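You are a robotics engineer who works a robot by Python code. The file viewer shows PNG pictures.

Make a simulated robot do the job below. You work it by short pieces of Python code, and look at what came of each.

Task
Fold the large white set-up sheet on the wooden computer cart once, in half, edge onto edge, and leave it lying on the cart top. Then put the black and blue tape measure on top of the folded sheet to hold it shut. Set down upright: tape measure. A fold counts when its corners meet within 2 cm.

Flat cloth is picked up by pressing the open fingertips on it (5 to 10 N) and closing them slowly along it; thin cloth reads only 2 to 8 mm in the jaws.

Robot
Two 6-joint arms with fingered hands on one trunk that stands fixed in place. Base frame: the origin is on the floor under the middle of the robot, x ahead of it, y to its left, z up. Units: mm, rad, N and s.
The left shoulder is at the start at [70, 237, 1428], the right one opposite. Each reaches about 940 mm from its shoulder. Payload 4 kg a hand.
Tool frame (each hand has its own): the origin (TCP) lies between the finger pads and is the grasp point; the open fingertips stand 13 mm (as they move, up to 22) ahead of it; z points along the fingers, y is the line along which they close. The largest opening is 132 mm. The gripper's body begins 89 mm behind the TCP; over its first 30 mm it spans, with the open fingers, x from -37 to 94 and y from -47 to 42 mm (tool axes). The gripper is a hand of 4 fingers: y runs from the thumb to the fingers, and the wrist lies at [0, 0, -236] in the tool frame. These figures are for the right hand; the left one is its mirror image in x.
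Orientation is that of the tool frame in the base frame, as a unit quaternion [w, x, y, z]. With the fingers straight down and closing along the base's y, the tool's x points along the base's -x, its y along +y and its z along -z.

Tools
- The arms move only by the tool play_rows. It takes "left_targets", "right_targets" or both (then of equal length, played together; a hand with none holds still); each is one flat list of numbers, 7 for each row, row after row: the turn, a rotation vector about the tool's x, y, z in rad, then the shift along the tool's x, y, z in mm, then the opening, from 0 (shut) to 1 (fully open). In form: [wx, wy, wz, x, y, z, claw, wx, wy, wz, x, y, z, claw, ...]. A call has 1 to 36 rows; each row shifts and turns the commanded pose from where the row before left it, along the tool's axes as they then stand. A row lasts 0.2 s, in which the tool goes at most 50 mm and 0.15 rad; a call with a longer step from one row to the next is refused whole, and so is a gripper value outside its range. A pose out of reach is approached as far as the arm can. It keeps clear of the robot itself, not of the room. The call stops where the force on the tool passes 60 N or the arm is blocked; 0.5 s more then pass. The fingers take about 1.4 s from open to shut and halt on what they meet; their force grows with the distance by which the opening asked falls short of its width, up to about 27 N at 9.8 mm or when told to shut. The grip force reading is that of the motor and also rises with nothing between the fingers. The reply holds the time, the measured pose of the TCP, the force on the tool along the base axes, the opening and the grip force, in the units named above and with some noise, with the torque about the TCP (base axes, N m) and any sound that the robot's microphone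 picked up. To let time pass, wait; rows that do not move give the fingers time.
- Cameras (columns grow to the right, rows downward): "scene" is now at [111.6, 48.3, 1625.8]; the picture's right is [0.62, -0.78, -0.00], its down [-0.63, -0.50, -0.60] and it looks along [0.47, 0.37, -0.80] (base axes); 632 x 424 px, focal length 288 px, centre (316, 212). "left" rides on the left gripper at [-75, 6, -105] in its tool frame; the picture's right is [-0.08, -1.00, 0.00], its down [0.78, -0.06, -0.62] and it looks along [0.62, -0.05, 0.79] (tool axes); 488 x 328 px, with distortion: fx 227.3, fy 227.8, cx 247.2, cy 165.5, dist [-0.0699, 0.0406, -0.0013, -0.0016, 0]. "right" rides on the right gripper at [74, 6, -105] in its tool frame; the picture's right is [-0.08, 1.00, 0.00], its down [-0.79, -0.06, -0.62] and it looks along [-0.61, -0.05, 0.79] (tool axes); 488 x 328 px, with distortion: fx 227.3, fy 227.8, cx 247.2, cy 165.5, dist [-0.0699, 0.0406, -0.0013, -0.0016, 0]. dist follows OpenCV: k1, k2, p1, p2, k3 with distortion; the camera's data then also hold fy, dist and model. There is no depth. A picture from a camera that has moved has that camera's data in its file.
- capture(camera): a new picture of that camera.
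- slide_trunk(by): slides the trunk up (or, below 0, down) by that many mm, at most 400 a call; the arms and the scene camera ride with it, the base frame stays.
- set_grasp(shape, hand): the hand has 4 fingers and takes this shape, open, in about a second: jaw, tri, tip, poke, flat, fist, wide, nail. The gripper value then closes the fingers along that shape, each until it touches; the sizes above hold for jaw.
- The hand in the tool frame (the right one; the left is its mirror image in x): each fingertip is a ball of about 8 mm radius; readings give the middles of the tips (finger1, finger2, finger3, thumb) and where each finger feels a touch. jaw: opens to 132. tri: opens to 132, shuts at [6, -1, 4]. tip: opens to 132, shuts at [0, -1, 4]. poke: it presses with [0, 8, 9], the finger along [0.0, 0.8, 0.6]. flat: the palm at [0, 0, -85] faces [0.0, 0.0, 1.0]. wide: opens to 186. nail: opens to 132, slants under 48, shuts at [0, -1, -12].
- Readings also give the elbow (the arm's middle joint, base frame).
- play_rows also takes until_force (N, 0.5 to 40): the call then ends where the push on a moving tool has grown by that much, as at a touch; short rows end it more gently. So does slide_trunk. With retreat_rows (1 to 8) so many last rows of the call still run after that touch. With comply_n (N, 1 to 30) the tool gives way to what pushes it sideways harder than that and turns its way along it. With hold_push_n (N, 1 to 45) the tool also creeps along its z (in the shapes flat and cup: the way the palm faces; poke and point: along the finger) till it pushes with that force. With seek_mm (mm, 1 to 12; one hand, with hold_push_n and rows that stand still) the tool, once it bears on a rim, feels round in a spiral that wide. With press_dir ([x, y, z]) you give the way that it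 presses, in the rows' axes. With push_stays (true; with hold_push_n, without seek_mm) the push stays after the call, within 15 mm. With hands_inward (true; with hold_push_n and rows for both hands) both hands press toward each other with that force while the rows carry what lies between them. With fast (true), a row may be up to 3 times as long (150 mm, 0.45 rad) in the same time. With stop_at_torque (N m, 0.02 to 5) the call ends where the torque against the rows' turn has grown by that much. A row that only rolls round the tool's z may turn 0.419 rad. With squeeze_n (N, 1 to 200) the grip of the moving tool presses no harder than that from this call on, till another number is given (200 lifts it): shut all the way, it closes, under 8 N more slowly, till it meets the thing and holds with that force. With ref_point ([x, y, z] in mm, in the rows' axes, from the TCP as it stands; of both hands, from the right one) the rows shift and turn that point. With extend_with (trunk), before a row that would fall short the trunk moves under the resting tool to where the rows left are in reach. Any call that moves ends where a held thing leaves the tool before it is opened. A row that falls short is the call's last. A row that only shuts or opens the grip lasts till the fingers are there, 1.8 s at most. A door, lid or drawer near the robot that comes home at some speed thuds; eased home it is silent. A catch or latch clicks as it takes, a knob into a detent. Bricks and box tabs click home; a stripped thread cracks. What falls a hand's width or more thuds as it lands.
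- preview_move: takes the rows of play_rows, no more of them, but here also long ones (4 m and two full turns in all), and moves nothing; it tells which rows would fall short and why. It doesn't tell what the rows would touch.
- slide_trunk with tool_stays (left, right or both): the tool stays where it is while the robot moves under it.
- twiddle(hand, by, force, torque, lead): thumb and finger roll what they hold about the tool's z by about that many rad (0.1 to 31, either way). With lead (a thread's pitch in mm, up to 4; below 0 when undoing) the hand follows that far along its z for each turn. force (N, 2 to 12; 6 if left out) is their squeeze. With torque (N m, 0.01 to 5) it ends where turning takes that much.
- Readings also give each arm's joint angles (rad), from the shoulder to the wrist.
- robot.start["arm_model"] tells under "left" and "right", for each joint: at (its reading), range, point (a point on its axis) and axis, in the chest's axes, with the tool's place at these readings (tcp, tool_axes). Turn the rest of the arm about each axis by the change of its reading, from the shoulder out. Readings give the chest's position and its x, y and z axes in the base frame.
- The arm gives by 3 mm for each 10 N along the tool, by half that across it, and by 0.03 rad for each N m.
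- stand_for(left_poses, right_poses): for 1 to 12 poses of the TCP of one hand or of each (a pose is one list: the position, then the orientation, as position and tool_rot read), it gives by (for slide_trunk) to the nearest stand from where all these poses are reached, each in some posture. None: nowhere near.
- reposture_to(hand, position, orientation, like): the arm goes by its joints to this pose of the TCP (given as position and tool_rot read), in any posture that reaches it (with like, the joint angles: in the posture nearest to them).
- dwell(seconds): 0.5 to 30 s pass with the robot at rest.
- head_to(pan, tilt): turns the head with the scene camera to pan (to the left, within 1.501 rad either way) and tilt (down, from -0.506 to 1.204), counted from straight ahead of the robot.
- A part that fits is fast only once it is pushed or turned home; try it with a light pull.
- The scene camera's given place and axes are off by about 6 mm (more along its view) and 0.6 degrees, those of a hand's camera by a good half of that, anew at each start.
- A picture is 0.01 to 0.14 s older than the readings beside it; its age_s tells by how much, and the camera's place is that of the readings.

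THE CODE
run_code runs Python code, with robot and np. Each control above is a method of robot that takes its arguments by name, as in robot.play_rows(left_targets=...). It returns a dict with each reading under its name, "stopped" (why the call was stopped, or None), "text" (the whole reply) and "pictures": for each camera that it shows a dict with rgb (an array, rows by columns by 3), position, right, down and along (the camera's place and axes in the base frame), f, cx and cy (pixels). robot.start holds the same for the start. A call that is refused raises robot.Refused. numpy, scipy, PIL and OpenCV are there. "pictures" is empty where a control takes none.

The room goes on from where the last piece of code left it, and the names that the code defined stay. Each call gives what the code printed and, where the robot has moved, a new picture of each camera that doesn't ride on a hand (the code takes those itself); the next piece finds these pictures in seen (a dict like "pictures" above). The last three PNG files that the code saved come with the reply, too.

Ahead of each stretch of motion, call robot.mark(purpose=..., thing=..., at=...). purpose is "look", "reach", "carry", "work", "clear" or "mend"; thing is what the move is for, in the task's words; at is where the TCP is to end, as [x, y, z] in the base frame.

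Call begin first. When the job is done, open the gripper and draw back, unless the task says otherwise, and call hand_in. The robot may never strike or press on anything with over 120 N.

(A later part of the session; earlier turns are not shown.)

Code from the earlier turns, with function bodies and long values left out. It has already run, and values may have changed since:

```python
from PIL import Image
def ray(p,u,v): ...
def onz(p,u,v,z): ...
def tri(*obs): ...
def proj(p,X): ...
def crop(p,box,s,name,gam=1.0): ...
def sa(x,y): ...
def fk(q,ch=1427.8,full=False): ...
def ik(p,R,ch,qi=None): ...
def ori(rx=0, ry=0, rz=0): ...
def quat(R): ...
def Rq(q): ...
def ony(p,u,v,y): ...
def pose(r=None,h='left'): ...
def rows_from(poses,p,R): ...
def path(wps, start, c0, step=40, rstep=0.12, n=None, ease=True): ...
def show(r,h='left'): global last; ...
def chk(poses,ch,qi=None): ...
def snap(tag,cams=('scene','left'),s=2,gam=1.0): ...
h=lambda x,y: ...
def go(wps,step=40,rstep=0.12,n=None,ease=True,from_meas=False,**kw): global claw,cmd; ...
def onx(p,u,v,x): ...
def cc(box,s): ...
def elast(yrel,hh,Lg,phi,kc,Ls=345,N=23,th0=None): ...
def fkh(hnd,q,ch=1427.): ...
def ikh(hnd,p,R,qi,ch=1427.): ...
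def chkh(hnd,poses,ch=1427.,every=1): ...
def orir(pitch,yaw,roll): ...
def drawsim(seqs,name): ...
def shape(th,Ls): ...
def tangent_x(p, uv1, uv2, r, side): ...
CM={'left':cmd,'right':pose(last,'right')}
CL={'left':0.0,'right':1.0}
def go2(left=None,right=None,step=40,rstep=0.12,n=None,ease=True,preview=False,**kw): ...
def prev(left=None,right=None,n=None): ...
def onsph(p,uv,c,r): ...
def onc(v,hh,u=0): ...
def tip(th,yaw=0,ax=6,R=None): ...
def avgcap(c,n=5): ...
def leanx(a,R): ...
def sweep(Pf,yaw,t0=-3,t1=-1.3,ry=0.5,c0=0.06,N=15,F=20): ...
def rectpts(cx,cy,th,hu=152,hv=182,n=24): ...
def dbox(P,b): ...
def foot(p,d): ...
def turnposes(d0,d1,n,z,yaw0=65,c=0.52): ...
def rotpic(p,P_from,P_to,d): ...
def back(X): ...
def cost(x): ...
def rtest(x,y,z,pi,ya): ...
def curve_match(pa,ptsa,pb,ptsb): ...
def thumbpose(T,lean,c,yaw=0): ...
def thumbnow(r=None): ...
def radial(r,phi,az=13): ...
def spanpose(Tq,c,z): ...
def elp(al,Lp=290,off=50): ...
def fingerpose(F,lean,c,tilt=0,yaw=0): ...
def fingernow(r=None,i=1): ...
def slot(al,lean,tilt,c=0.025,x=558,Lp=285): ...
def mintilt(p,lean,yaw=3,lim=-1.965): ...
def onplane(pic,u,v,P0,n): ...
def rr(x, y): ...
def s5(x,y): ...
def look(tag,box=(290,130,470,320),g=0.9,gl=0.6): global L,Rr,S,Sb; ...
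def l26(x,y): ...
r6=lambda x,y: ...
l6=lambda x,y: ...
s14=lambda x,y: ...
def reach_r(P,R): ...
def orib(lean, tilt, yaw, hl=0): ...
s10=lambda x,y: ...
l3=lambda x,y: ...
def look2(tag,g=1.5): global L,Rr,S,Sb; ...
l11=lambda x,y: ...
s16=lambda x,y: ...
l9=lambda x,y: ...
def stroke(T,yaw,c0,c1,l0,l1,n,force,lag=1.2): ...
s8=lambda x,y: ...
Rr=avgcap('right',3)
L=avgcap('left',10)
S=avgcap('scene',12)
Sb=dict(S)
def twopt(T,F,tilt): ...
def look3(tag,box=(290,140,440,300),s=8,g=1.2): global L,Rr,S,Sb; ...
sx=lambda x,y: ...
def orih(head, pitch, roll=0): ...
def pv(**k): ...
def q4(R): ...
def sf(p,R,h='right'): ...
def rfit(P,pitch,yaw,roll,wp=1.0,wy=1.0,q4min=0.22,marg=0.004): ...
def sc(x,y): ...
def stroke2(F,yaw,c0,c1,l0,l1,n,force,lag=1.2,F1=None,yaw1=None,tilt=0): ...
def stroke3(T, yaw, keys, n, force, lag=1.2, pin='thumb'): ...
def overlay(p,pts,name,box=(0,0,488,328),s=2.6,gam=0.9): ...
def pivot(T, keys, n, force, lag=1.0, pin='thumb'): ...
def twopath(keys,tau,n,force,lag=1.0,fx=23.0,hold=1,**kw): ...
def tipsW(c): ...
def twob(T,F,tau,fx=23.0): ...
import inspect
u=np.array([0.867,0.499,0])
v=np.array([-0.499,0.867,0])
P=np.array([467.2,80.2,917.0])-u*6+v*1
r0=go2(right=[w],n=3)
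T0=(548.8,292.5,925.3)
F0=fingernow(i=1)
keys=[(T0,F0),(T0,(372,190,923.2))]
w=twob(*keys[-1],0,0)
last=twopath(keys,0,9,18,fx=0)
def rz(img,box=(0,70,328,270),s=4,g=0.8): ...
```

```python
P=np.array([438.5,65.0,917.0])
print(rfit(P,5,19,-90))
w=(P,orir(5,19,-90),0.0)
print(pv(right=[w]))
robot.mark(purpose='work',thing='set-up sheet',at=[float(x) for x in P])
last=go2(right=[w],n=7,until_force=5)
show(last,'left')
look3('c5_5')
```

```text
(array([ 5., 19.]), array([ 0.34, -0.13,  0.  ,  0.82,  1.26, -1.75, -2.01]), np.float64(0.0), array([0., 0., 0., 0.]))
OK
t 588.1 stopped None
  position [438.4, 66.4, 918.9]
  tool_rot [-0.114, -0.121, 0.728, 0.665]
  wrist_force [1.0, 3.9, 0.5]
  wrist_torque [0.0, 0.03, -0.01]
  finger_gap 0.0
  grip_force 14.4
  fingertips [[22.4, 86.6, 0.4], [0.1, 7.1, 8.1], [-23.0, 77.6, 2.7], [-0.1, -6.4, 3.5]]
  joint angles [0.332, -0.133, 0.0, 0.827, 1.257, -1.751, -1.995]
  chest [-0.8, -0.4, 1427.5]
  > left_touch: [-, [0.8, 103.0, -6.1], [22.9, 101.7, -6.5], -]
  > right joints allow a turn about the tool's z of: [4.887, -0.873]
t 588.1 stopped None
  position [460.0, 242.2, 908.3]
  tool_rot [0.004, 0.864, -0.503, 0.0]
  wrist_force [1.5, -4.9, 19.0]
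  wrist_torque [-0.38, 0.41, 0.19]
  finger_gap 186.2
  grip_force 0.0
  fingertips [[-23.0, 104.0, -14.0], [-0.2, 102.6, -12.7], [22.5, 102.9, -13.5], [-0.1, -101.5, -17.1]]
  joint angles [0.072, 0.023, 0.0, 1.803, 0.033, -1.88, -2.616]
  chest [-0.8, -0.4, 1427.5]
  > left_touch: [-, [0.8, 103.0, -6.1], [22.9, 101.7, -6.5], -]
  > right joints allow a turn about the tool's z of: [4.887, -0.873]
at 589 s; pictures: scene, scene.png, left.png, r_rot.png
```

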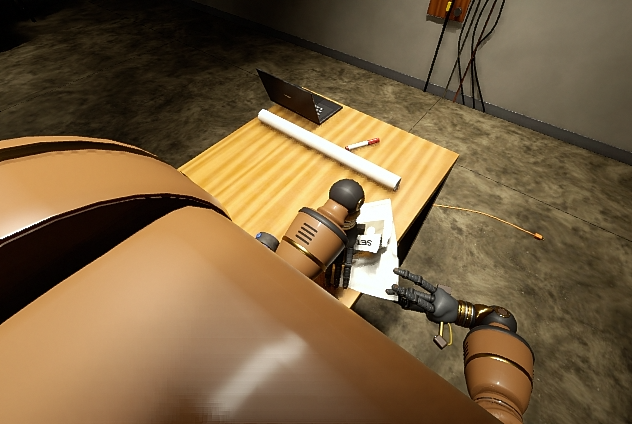

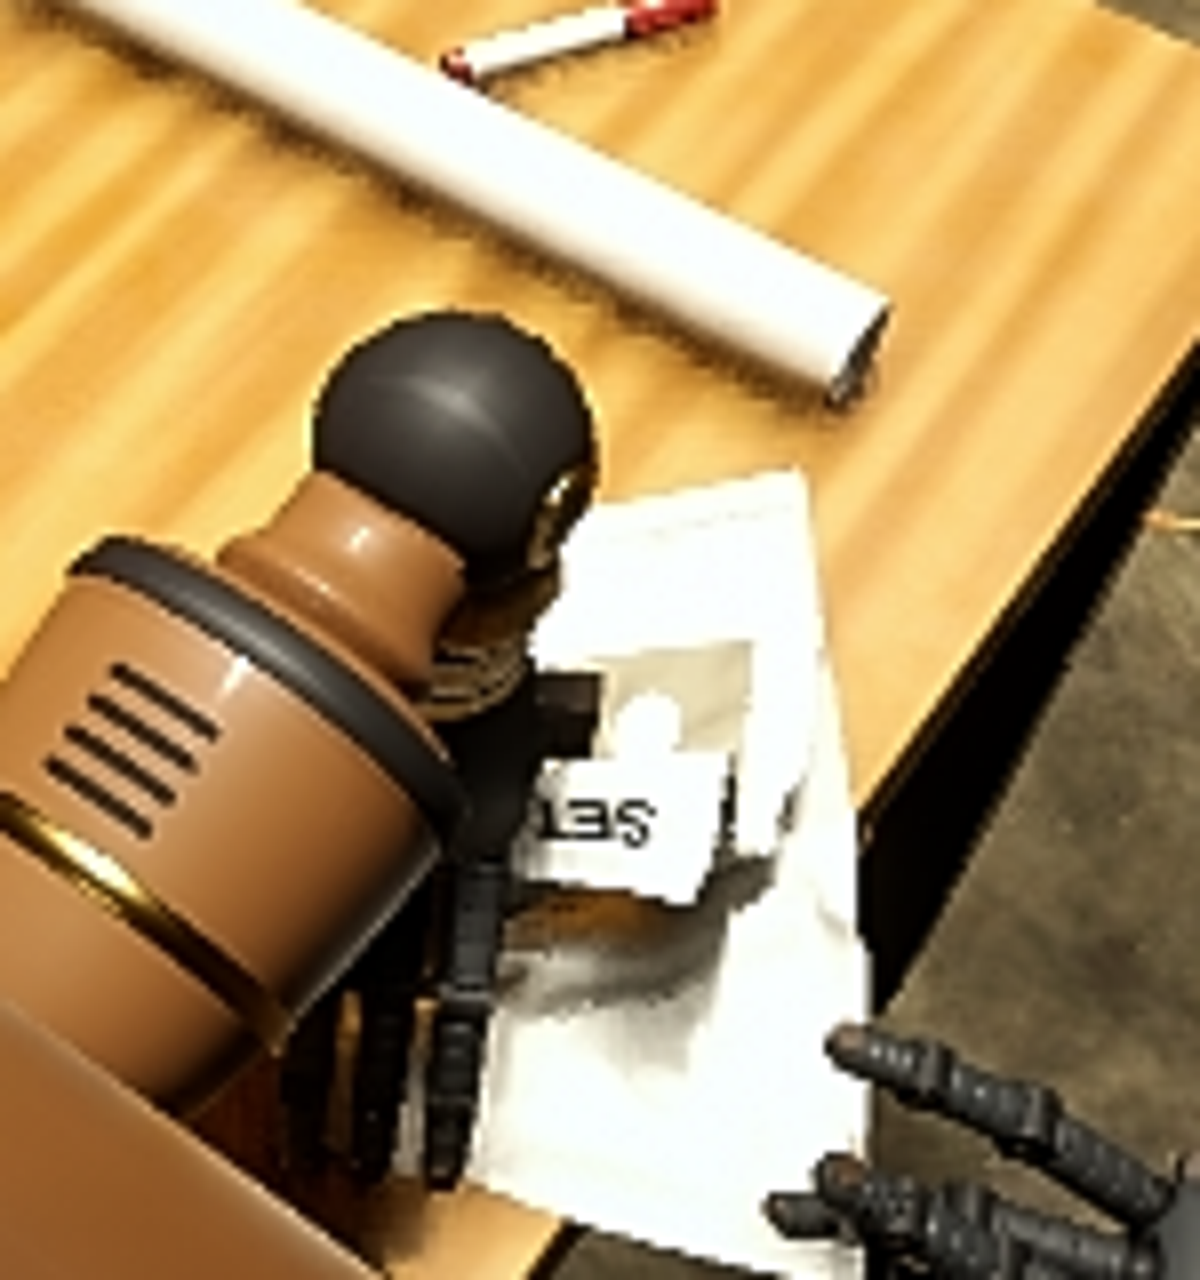

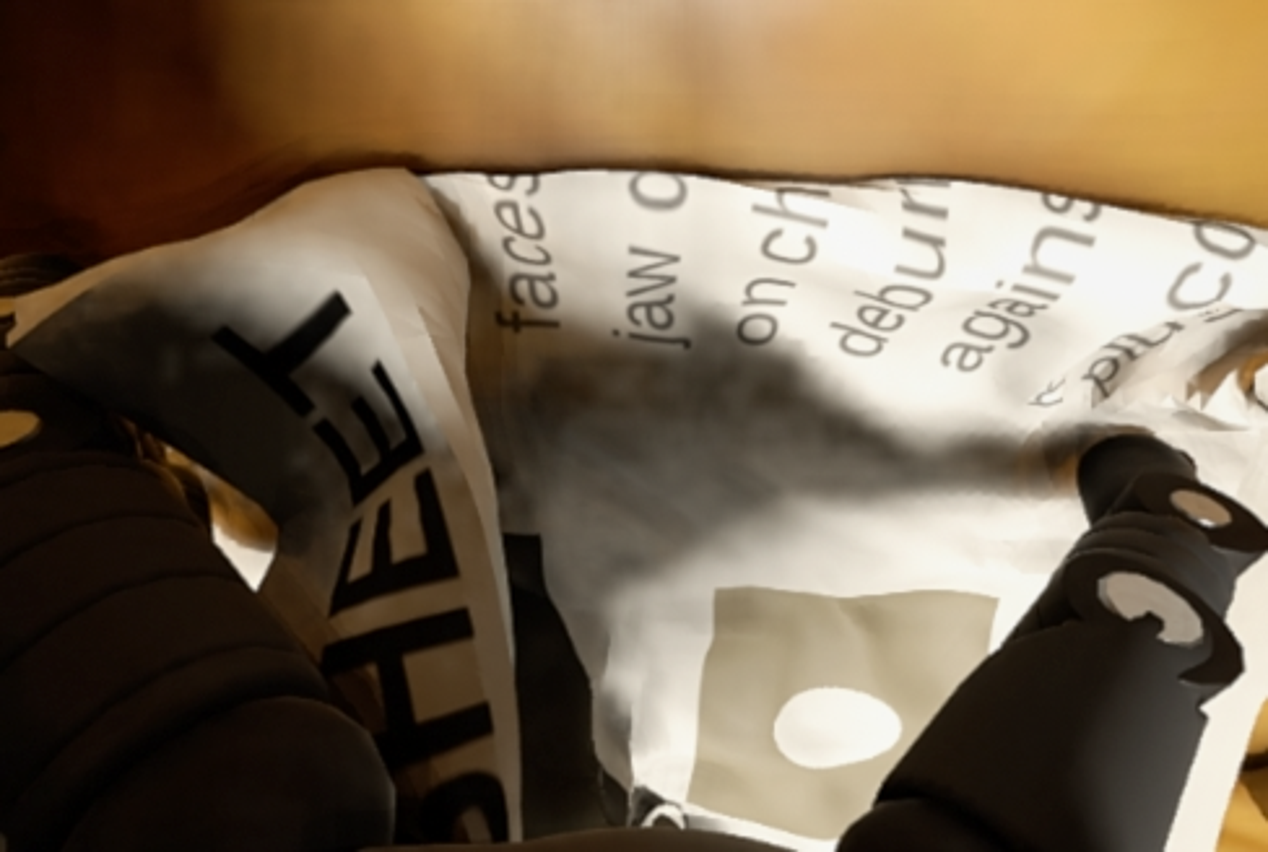

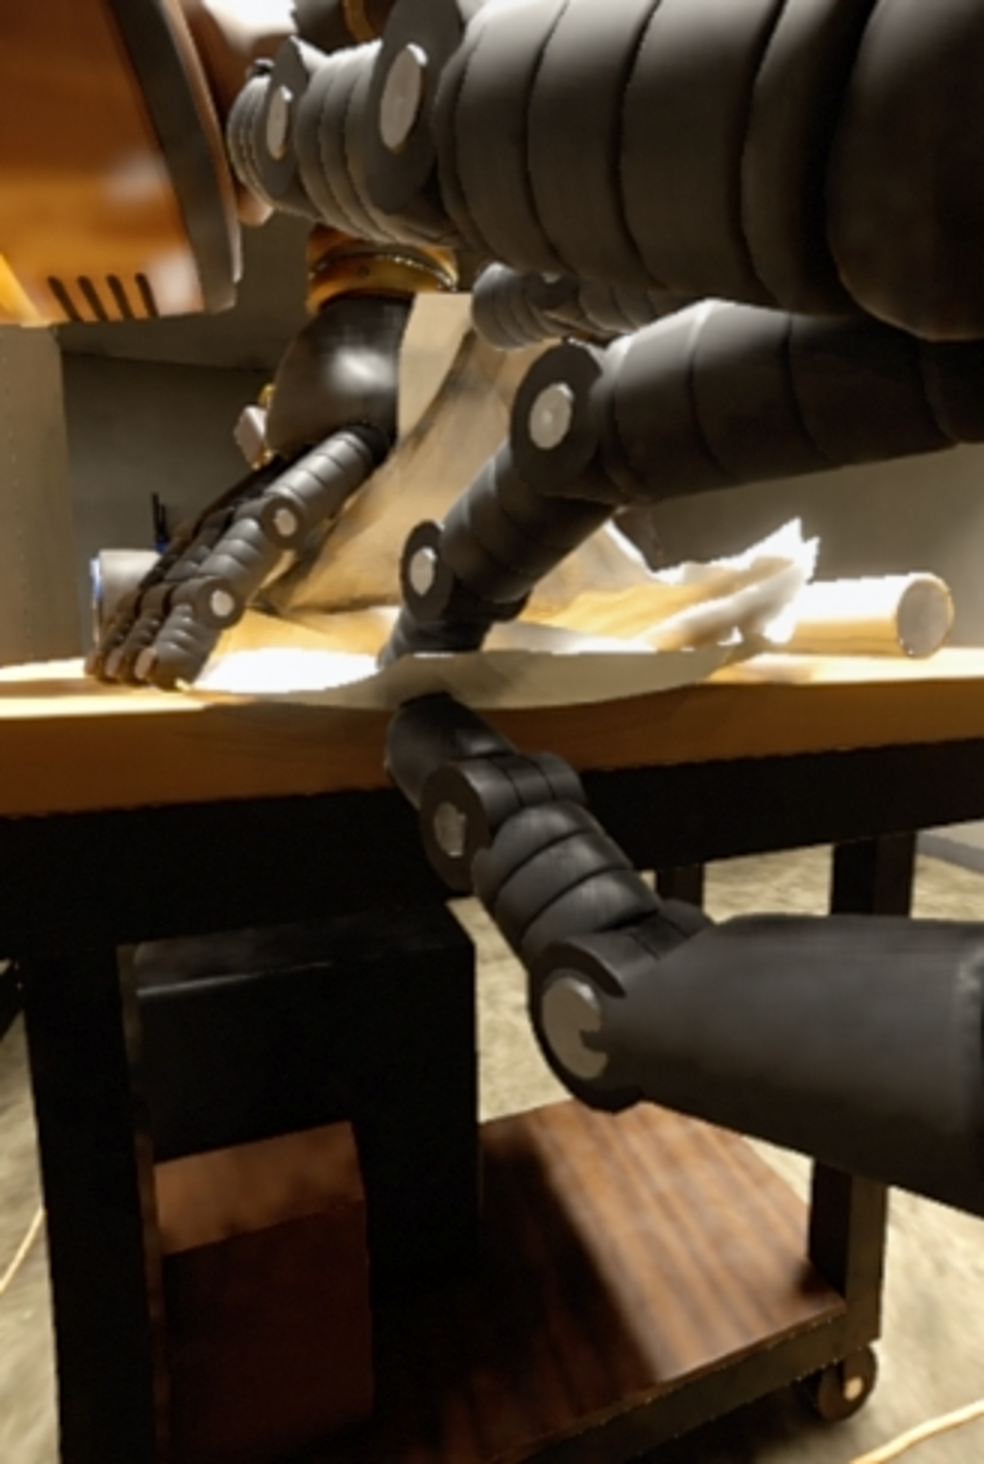

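```python
for nm,p in dict(apex=(3,300),apex2=(8,345),kink=(405,168),k2=(430,178),edgebend=(278,525),e2=(260,595),fback=(520,175),jback=(650,172),oback=(800,182),aback=(1070,195),f=(515,325),T1=(345,300),T2=(220,335)).items():
    print(nm,[onz(L,*l26(*p),z).round(0)[:2] for z in (920,935,950,965,980)])
print('Anear',tri((Sb,*sc(695,905)),(Rr,*rr(416,294))))
print('Afar',tri((Sb,*sc(800,468)),(Rr,*rr(797,520))))
print('Bfar',tri((Sb,*sc(800,468)),(Rr,*rr(818,538))))
print('Anear raw',tri((Sb,*s8(695,905)),(Rr,*rr(416,294))))
rz(Rr,(130,150,328,250),7,1.3).save('a.png')
rz(Rr,(20,80,200,240),7,0.8).save('b.png')
crop(S,(350,190,410,260),16,'c.png',3.0)
```

```text
apex [array([352., 204.]), array([363., 221.]), array([374., 237.]), array([385., 253.]), array([396., 269.])]
apex2 [array([352., 194.]), array([363., 212.]), array([374., 230.]), array([385., 248.]), array([396., 266.])]
kink [array([402., 264.]), array([405., 270.]), array([407., 277.]), array([410., 283.]), array([413., 290.])]
k2 [array([405., 264.]), array([408., 271.]), array([410., 277.]), array([412., 284.]), array([414., 290.])]
edgebend [array([404., 172.]), array([407., 193.]), array([409., 215.]), array([411., 237.]), array([414., 258.])]
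e2 [array([406., 140.]), array([408., 167.]), array([410., 194.]), array([412., 221.]), array([414., 248.])]
fback [array([416., 272.]), array([417., 277.]), array([417., 282.]), array([418., 287.]), array([418., 293.])]
jback [array([432., 283.]), array([430., 287.]), array([428., 290.]), array([425., 293.]), array([423., 296.])]
oback [array([451., 295.]), array([446., 296.]), array([440., 298.]), array([435., 299.]), array([430., 300.])]
aback [array([486., 317.]), array([475., 315.]), array([464., 312.]), array([453., 310.]), array([442., 308.])]
f [array([427., 249.]), array([426., 258.]), array([424., 267.]), array([423., 276.]), array([422., 285.])]
T1 [array([401., 238.]), array([404., 248.]), array([407., 259.]), array([410., 270.]), array([413., 281.])]
T2 [array([384., 218.]), array([390., 232.]), array([395., 246.]), array([401., 260.]), array([407., 274.])]
Anear (array([ 447.31,  138.55, 1029.13]), [np.float64(1.221919667936483), np.float64(1.221919667936321)])
Afar (array([647.35, 208.38, 988.41]), [np.float64(0.9602525914022956), np.float64(0.9602525914020269)])
Bfar (array([657.79, 209.09, 979.31]), [np.float64(1.8594126484528464), np.float64(1.8594126484529159)])
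Anear raw (array([ 449.24,  139.18, 1030.64]), [np.float64(3.1766907657110686), np.float64(3.17669076571098)])
at 589 s; pictures: a.png, b.png, c.png
```

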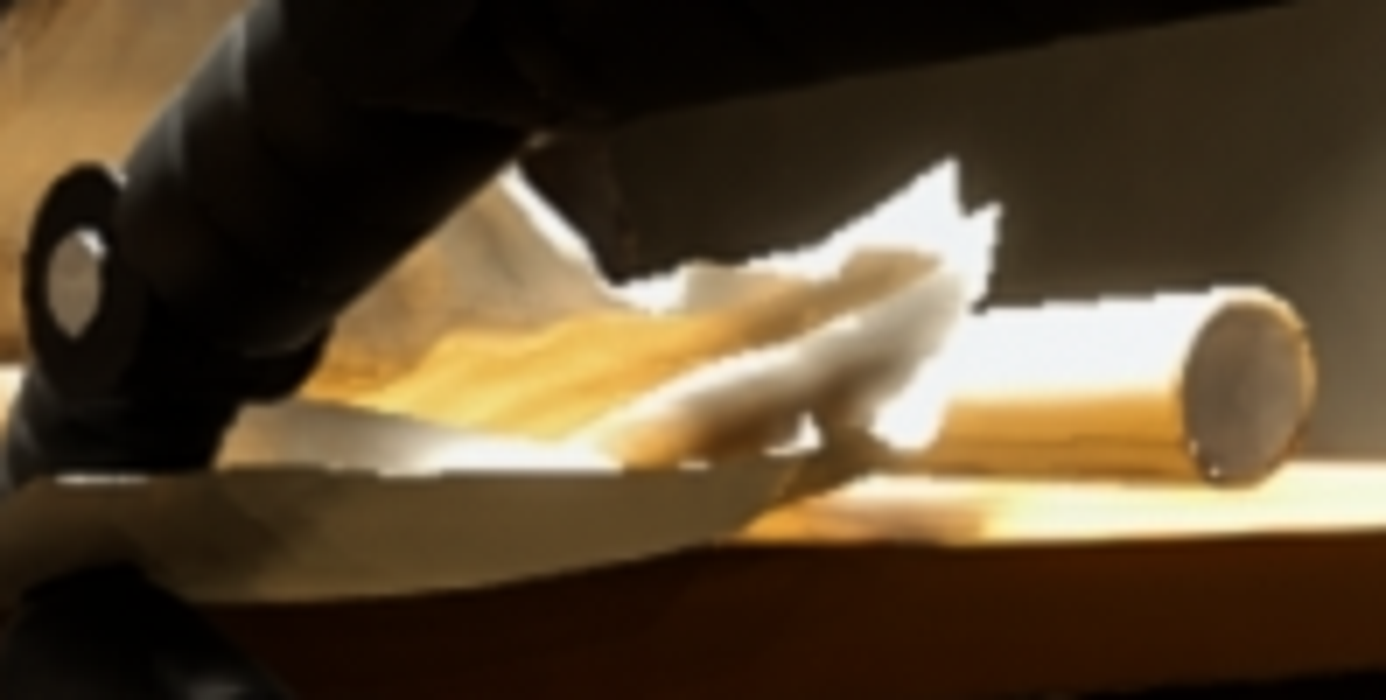

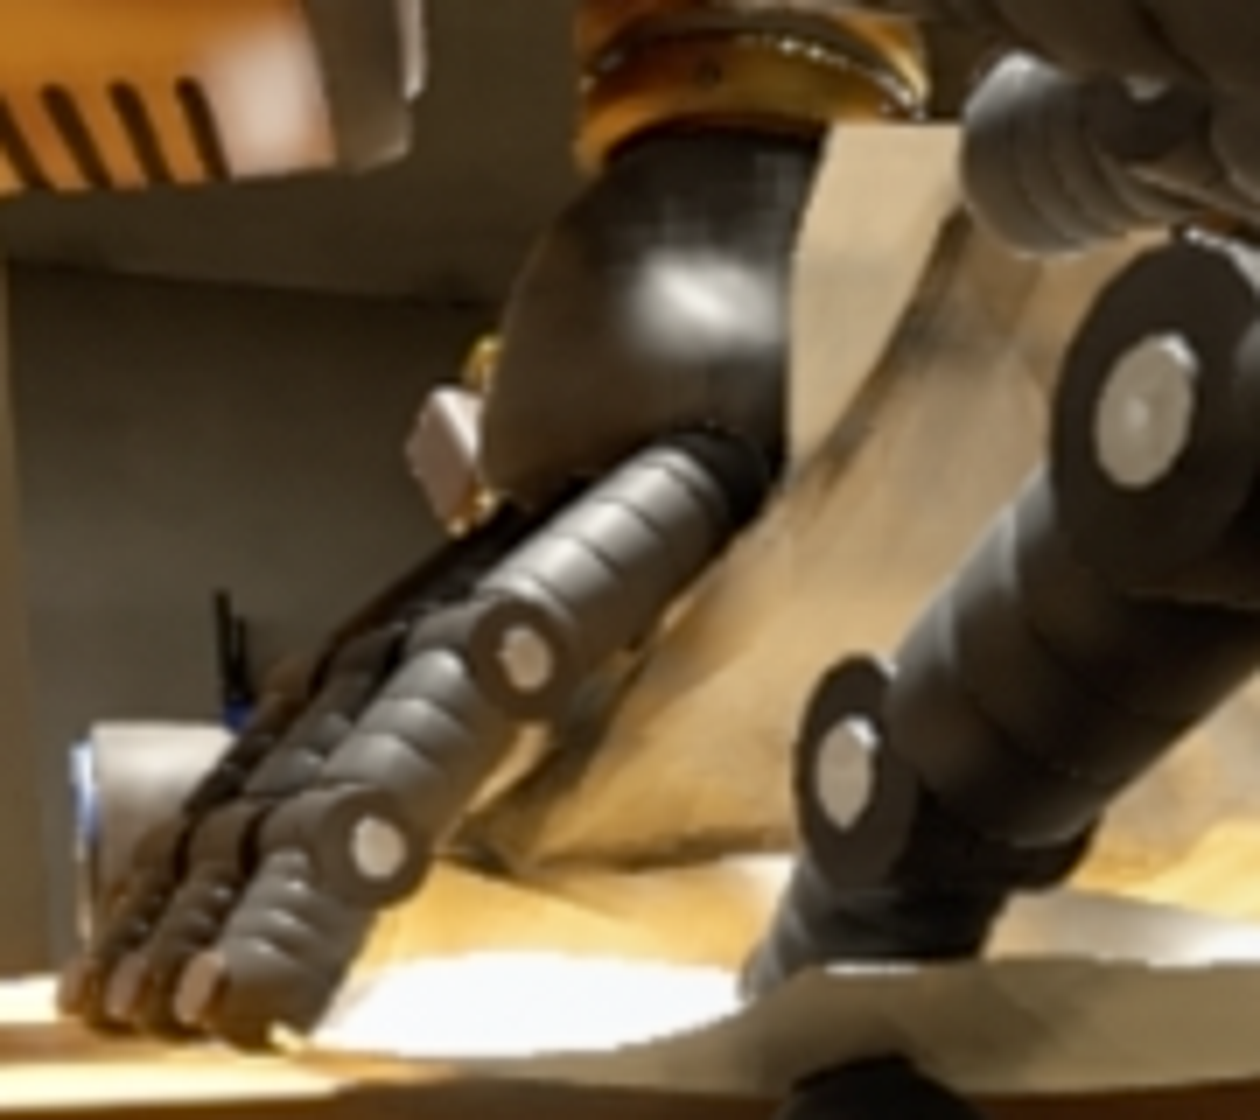

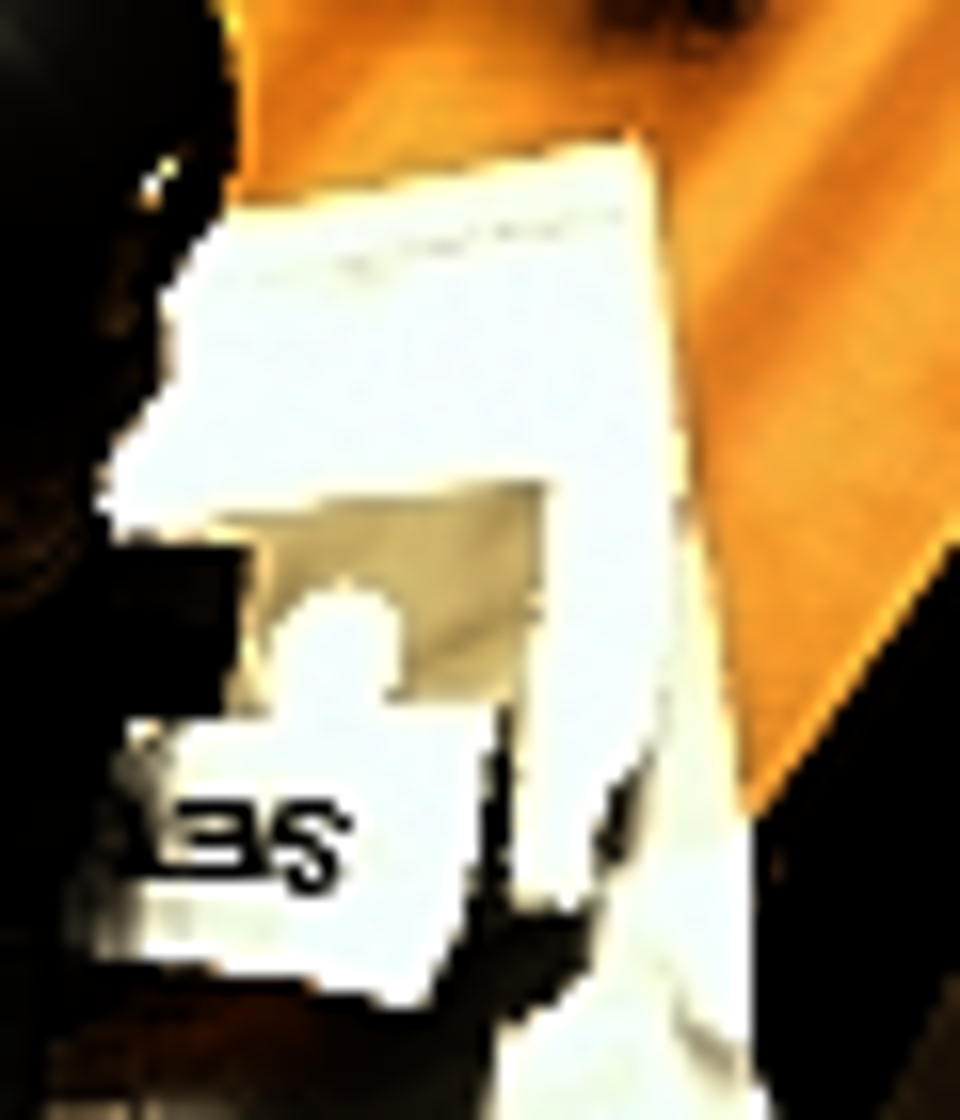

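```python
A=np.array([447.3,138.6,1029.1])
P=A+16*u+11*v+np.array([0,0,-5]);print(P)
for pit in (20,5,-10):
    for roll in (-90,-80,-70):
        print(pit,roll,rfit(P,pit,25,roll))
Ph=P-35*v+np.array([0,0,3])
print(Ph,rfit(Ph,0,25,-85))
```

```text
[ 455.68  156.12 1024.1 ]
20 -90 (array([-4.4, 36. ]), array([ 0.8 , -0.29,  0.  ,  0.18,  1.25, -1.86, -2.13]), np.float64(0.0), array([49.1, 20.7,  0. ,  0. ]))
20 -80 (array([-7.3, 33.8]), array([ 0.78, -0.29,  0.  ,  0.18,  1.3 , -1.85, -1.96]), np.float64(0.0), array([47.6, 20.7,  0. ,  0. ]))
20 -70 (array([-9.3, 32.2]), array([ 0.78, -0.28,  0.  ,  0.15,  1.34, -1.84, -1.81]), np.float64(0.0), array([37.1, 33.4,  0. ,  0. ]))
5 -90 (array([-6.5, 34.4]), array([ 0.79, -0.29,  0.  ,  0.18,  1.28, -1.85, -2.13]), np.float64(0.0), array([47.7, 20.7,  0. ,  0. ]))
5 -80 (array([-7.2, 33.8]), array([ 0.78, -0.29,  0.  ,  0.18,  1.3 , -1.85, -1.96]), np.float64(0.0), array([47.6, 20.7,  0. ,  0. ]))
5 -70 (array([-6.7, 34.3]), array([ 0.79, -0.29,  0.  ,  0.18,  1.29, -1.85, -1.78]), np.float64(0.0), array([47.6, 20.7,  0. ,  0. ]))
-10 -90 (array([-6.6, 34.4]), array([ 0.79, -0.29,  0.  ,  0.18,  1.29, -1.85, -2.13]), np.float64(0.0), array([47.6, 20.7,  0. ,  0. ]))
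-10 -80 (array([-7., 34.]), array([ 0.78, -0.29,  0.  ,  0.18,  1.29, -1.85, -1.96]), np.float64(0.0), array([47.6, 20.7,  0. ,  0. ]))
-10 -70 (array([-9.3, 32.2]), array([ 0.78, -0.28,  0.  ,  0.15,  1.34, -1.84, -1.81]), np.float64(0.0), array([37.2, 33.4,  0. ,  0. ]))
[ 473.15  125.78 1027.1 ] (array([-5.5, 32.3]), array([ 0.68, -0.24,  0.  ,  0.44,  1.31, -1.9 , -1.91]), np.float64(0.0), array([0.3, 0. , 0. , 0. ]))
at 589 s; pictures: none, as the robot has not moved
```

```python
for z in (980,1000,1025):
    for x in (445,460,480,500):
        out=[]
        for y in (135,142,149,156):
            r=rfit((x,y,z),0,28,-85)
            out.append((y,tuple(r[0]),round(float(np.abs(r[3]).sum()),0)))
        print(z,x,out)
```

```text
980 445 [(135, (np.float64(-2.8), np.float64(32.6)), 0.0), (142, (np.float64(-4.2), np.float64(31.0)), 14.0), (149, (np.float64(-5.6), np.float64(29.1)), 43.0), (156, (np.float64(-5.9), np.float64(28.2)), 71.0)]
980 460 [(135, (np.float64(-0.5), np.float64(31.1)), 0.0), (142, (np.float64(-1.3), np.float64(29.9)), 0.0), (149, (np.float64(-1.8), np.float64(28.9)), 10.0), (156, (np.float64(-4.1), np.float64(26.4)), 39.0)]
980 480 [(135, (np.float64(0.7), np.float64(27.4)), 0.0), (142, (np.float64(0.8), np.float64(27.0)), 0.0), (149, (np.float64(0.6), np.float64(26.3)), 0.0), (156, (np.float64(1.2), np.float64(26.3)), 0.0)]
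980 500 [(135, (np.float64(2.8), np.float64(24.5)), 0.0), (142, (np.float64(3.1), np.float64(24.2)), 0.0), (149, (np.float64(3.3), np.float64(23.8)), 0.0), (156, (np.float64(4.6), np.float64(24.3)), 0.0)]
1000 445 [(135, (np.float64(-5.8), np.float64(34.4)), 0.0), (142, (np.float64(-6.9), np.float64(32.9)), 25.0), (149, (np.float64(-7.2), np.float64(32.1)), 53.0), (156, (np.float64(-7.6), np.float64(31.1)), 81.0)]
1000 460 [(135, (np.float64(-3.0), np.float64(32.8)), 0.0), (142, (np.float64(-1.1), np.float64(34.1)), 0.0), (149, (np.float64(-3.8), np.float64(31.4)), 17.0), (156, (np.float64(-5.3), np.float64(29.6)), 46.0)]
1000 480 [(135, (np.float64(-0.7), np.float64(28.8)), 0.0), (142, (np.float64(-0.8), np.float64(28.9)), 0.0), (149, (np.float64(-0.9), np.float64(28.7)), 0.0), (156, (np.float64(-0.1), np.float64(29.0)), 1.0)]
1000 500 [(135, (np.float64(0.9), np.float64(26.8)), 0.0), (142, (np.float64(1.2), np.float64(26.5)), 21.0), (149, (np.float64(1.3), np.float64(26.1)), 0.0), (156, (np.float64(1.6), np.float64(25.7)), 0.0)]
1025 445 [(135, (np.float64(-7.9), np.float64(37.9)), 21.0), (142, (np.float64(-9.3), np.float64(36.2)), 44.0), (149, (np.float64(-7.1), np.float64(37.2)), 72.0), (156, (np.float64(-9.5), np.float64(34.8)), 96.0)]
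1025 460 [(135, (np.float64(-7.1), np.float64(34.6)), 0.0), (142, (np.float64(-6.0), np.float64(35.1)), 2.0), (149, (np.float64(-6.4), np.float64(34.3)), 30.0), (156, (np.float64(-7.9), np.float64(32.5)), 58.0)]
1025 480 [(135, (np.float64(-3.2), np.float64(31.8)), 0.0), (142, (np.float64(-2.2), np.float64(32.7)), 0.0), (149, (np.float64(-2.8), np.float64(32.0)), 0.0), (156, (np.float64(-0.8), np.float64(33.1)), 9.0)]
1025 500 [(135, (np.float64(0.0), np.float64(28.0)), 0.0), (142, (np.float64(-0.2), np.float64(28.3)), 0.0), (149, (np.float64(-0.3), np.float64(28.4)), 0.0), (156, (np.float64(-0.3), np.float64(28.4)), 0.0)]
at 589 s; pictures: none, as the robot has not moved
```

```python
CM['left']=pose(last,'left');CM['right']=pose(last,'right')
d=np.array([25,-5,0.])
wl=(CM['left'][0]+d+np.array([0,0,2.0]),CM['left'][1],1.0)
wr=(CM['right'][0]+d+np.array([1,1,-1.0]),CM['right'][1],0.0)
print(pv(left=[wl],right=[wr]))
robot.mark(purpose='work',thing='set-up sheet',at=[float(x) for x in wl[0]])
last=go2(left=[wl],right=[wr],n=7)
print(thumbnow(),[fingernow(i=i) for i in range(3)])
look3('c5_6')
```

```text
OK
t 590.5 stopped None
  position [483.3, 235.1, 909.0]
  tool_rot [0.007, 0.862, -0.506, 0.0]
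  wrist_force [-1.5, -3.8, 13.9]
  wrist_torque [-0.31, 0.38, 0.14]
  finger_gap 185.6
  grip_force 0.1
  fingertips [[-23.4, 101.6, -13.3], [-0.4, 101.9, -12.0], [22.4, 101.9, -12.2], [-0.2, -103.0, -16.8]]
  joint angles [0.138, 0.007, 0.0, 1.724, 0.019, -1.871, -2.627]
  chest [-1.3, -0.2, 1427.5]
  > left_touch: [-, [-0.6, 102.1, -5.5], [23.4, 102.1, -4.9], -]
  > left joints allow a turn about the tool's z of: [0.349, -5.585]
  > right joints allow a turn about the tool's z of: [5.061, -0.873]
t 590.5 stopped None
  position [461.6, 63.0, 918.2]
  tool_rot [-0.113, -0.121, 0.728, 0.665]
  wrist_force [-0.3, 4.0, -0.3]
  wrist_torque [0.01, -0.02, -0.03]
  finger_gap 0.0
  grip_force 13.9
  fingertips [[22.4, 86.6, 0.4], [0.1, 7.1, 8.1], [-23.0, 77.6, 2.7], [-0.1, -6.4, 3.5]]
  joint angles [0.445, -0.119, 0.0, 0.653, 1.265, -1.733, -2.056]
  chest [-1.3, -0.2, 1427.5]
  > left_touch: [-, [-0.6, 102.1, -5.5], [23.4, 102.1, -4.9], -]
  > left joints allow a turn about the tool's z of: [0.349, -5.585]
  > right joints allow a turn about the tool's z of: [5.061, -0.873]
[573.25 285.68 924.55] [array([383.28, 206.17, 923.36]), array([394.22, 185.93, 922.23]), array([405.34, 166.03, 922.59])]
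at 590 s; pictures: scene, scene.png, left.png, r_rot.png
```

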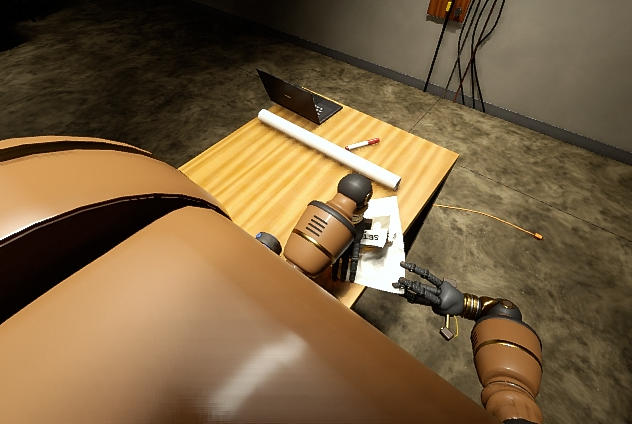

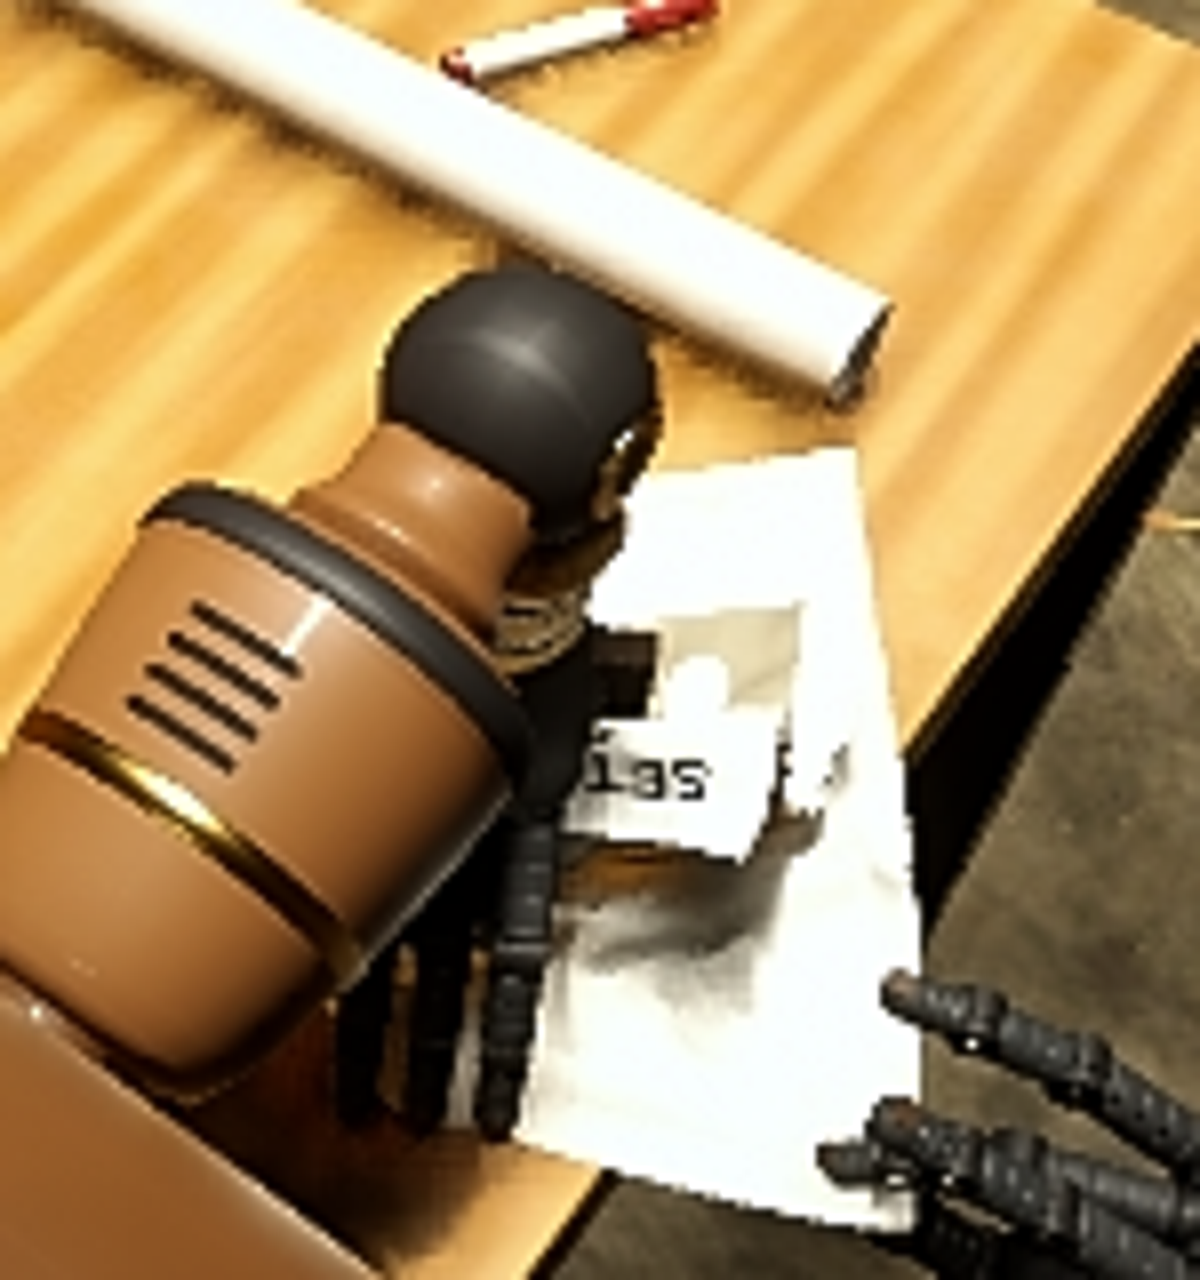

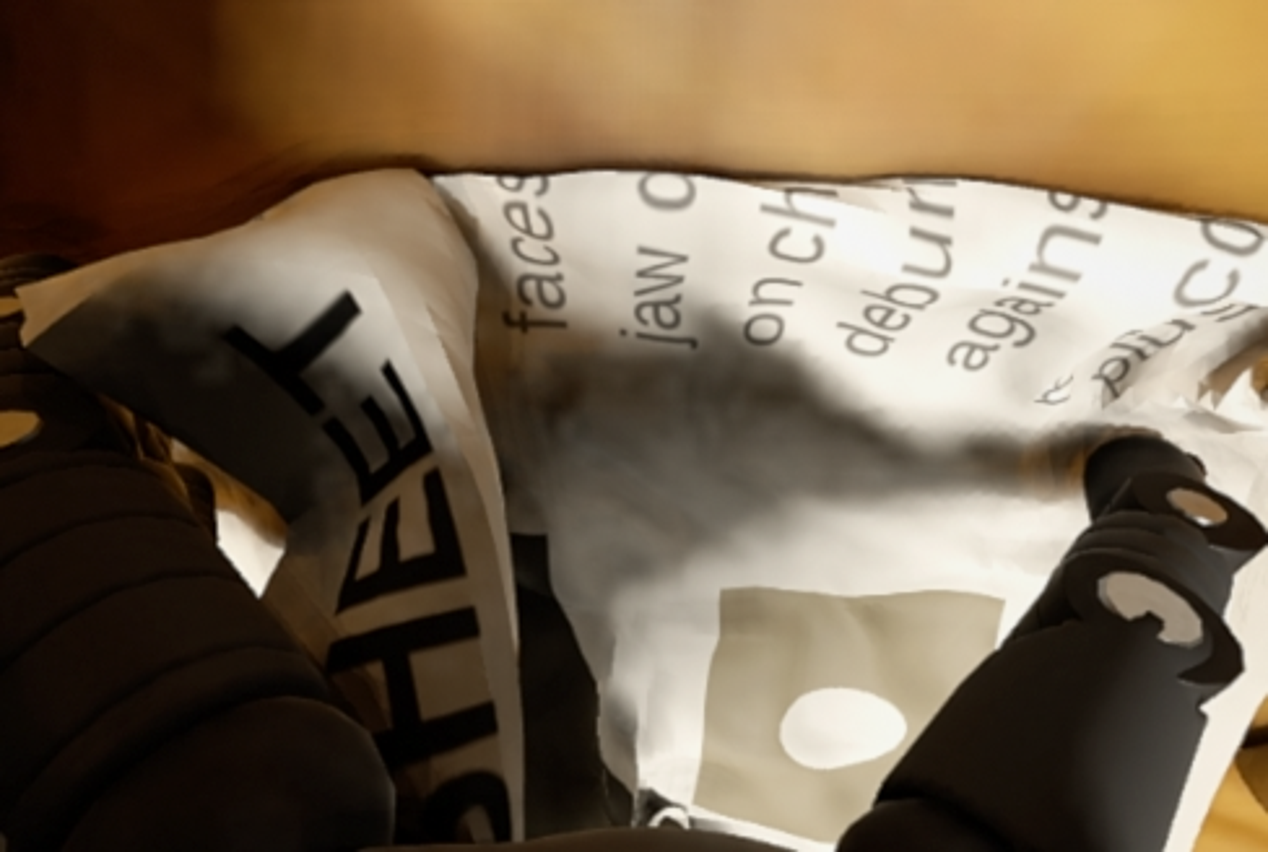

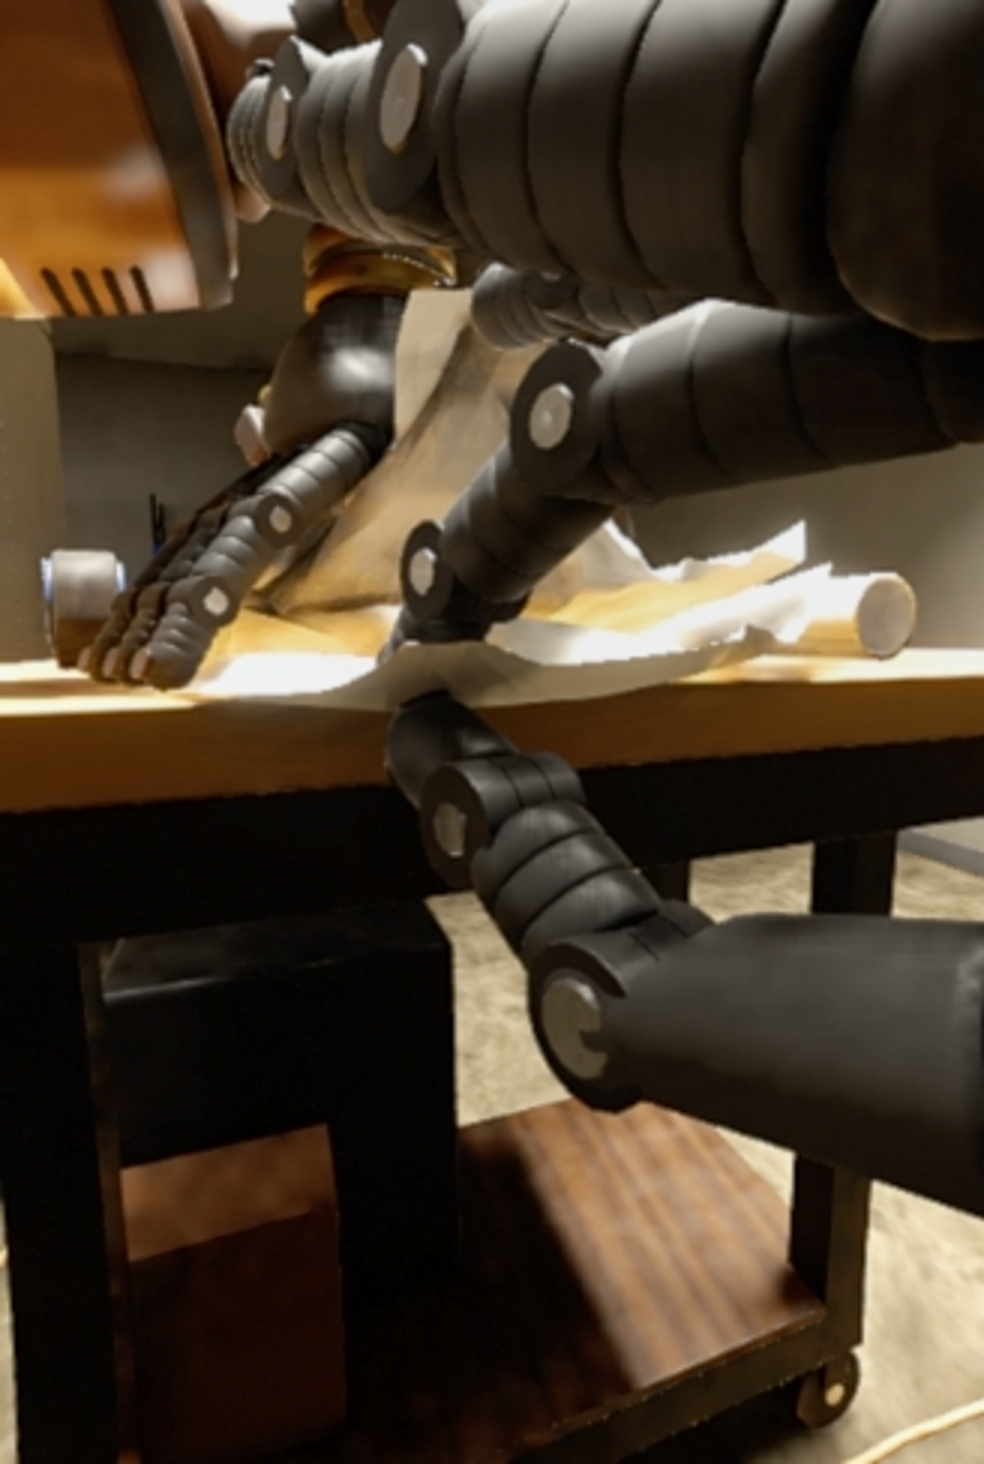

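```python
A=tri((Sb,*sc(742,862)),(Rr,*rr(411,291)));print(A);A=A[0]
P=A+16*u+11*v+np.array([0,0,-5]);print(P,rfit(P,-3,30,-85))
Ph=P-36*v+np.array([0,0,3]);f_=rfit(Ph,-3,30,-85);print(Ph,f_)
R0=CM['right'][1];p0=CM['right'][0]
Rh=orir(f_[0][0],f_[0][1],-85)
W=[(p0-v*44+np.array([0,0,3]),R0,0.45),(p0-v*40+np.array([3,3,60]),orir(2,22,-88),0.42),(Ph-v*25+np.array([0,0,-2]),orir(-3,28,-85),0.4),(Ph,Rh,0.4)]
print(pv(right=W))
```

```text
(array([ 469.75,  134.88, 1029.36]), [np.float64(0.28804131897608903), np.float64(0.2880413189760135)])
[ 478.13  152.4  1024.36] (array([-3.8, 31.5]), array([ 0.79, -0.27,  0.  ,  0.23,  1.28, -1.81, -2.01]), np.float64(0.0), array([0., 0., 0., 0.]))
[ 496.1   121.19 1027.36] (array([-3., 30.]), array([ 0.75, -0.22,  0.  ,  0.35,  1.31, -1.85, -1.94]), np.float64(0.0), array([0., 0., 0., 0.]))
OK
at 590 s; pictures: scene
```

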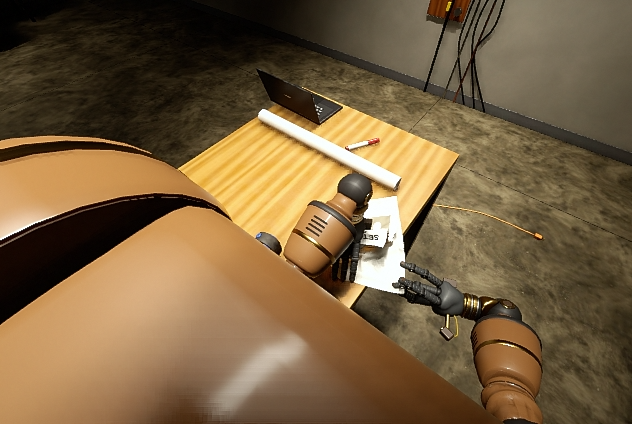

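```python
robot.mark(purpose='reach',thing='set-up sheet',at=[float(x) for x in P])
r0=robot.play_rows(right_targets=[0,0,0,0,0,0,0.45]);CL['right']=0.45
last=go2(right=W,step=25)
show(last,'left')
look3('c5_7')
```

```text
t 595.8 stopped None
  position [493.4, 120.7, 1028.0]
  tool_rot [-0.219, -0.149, 0.671, 0.693]
  wrist_force [0.6, 0.1, 1.1]
  wrist_torque [0.03, -0.04, 0.02]
  finger_gap 53.1
  grip_force 0.1
  fingertips [[23.2, 101.8, -12.5], [0.1, 33.8, 4.2], [-23.0, 102.3, -11.5], [0.0, -36.3, 3.7]]
  joint angles [0.737, -0.223, 0.0, 0.367, 1.309, -1.857, -1.934]
  chest [-0.8, -0.6, 1427.5]
  > left_touch: [[-23.1, 102.6, -5.8], [0.1, 101.7, -4.5], [23.0, 102.3, -4.7], -]
  > right joints allow a turn about the tool's z of: [5.061, -1.047]
t 595.8 stopped None
  position [483.8, 237.0, 909.9]
  tool_rot [0.006, 0.862, -0.507, 0.001]
  wrist_force [-0.4, -0.9, 15.5]
  wrist_torque [-0.4, 0.47, 0.08]
  finger_gap 186.0
  grip_force 0.0
  fingertips [[-22.9, 102.4, -12.8], [0.1, 101.9, -13.3], [23.1, 101.6, -13.0], [0.2, -101.2, -16.9]]
  joint angles [0.138, 0.01, 0.0, 1.724, 0.023, -1.868, -2.628]
  chest [-0.8, -0.6, 1427.5]
  > left_touch: [[-23.1, 102.6, -5.8], [0.1, 101.7, -4.5], [23.0, 102.3, -4.7], -]
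  > right joints allow a turn about the tool's z of: [5.061, -1.047]
at 596 s; pictures: scene, scene.png, left.png, r_rot.png
```

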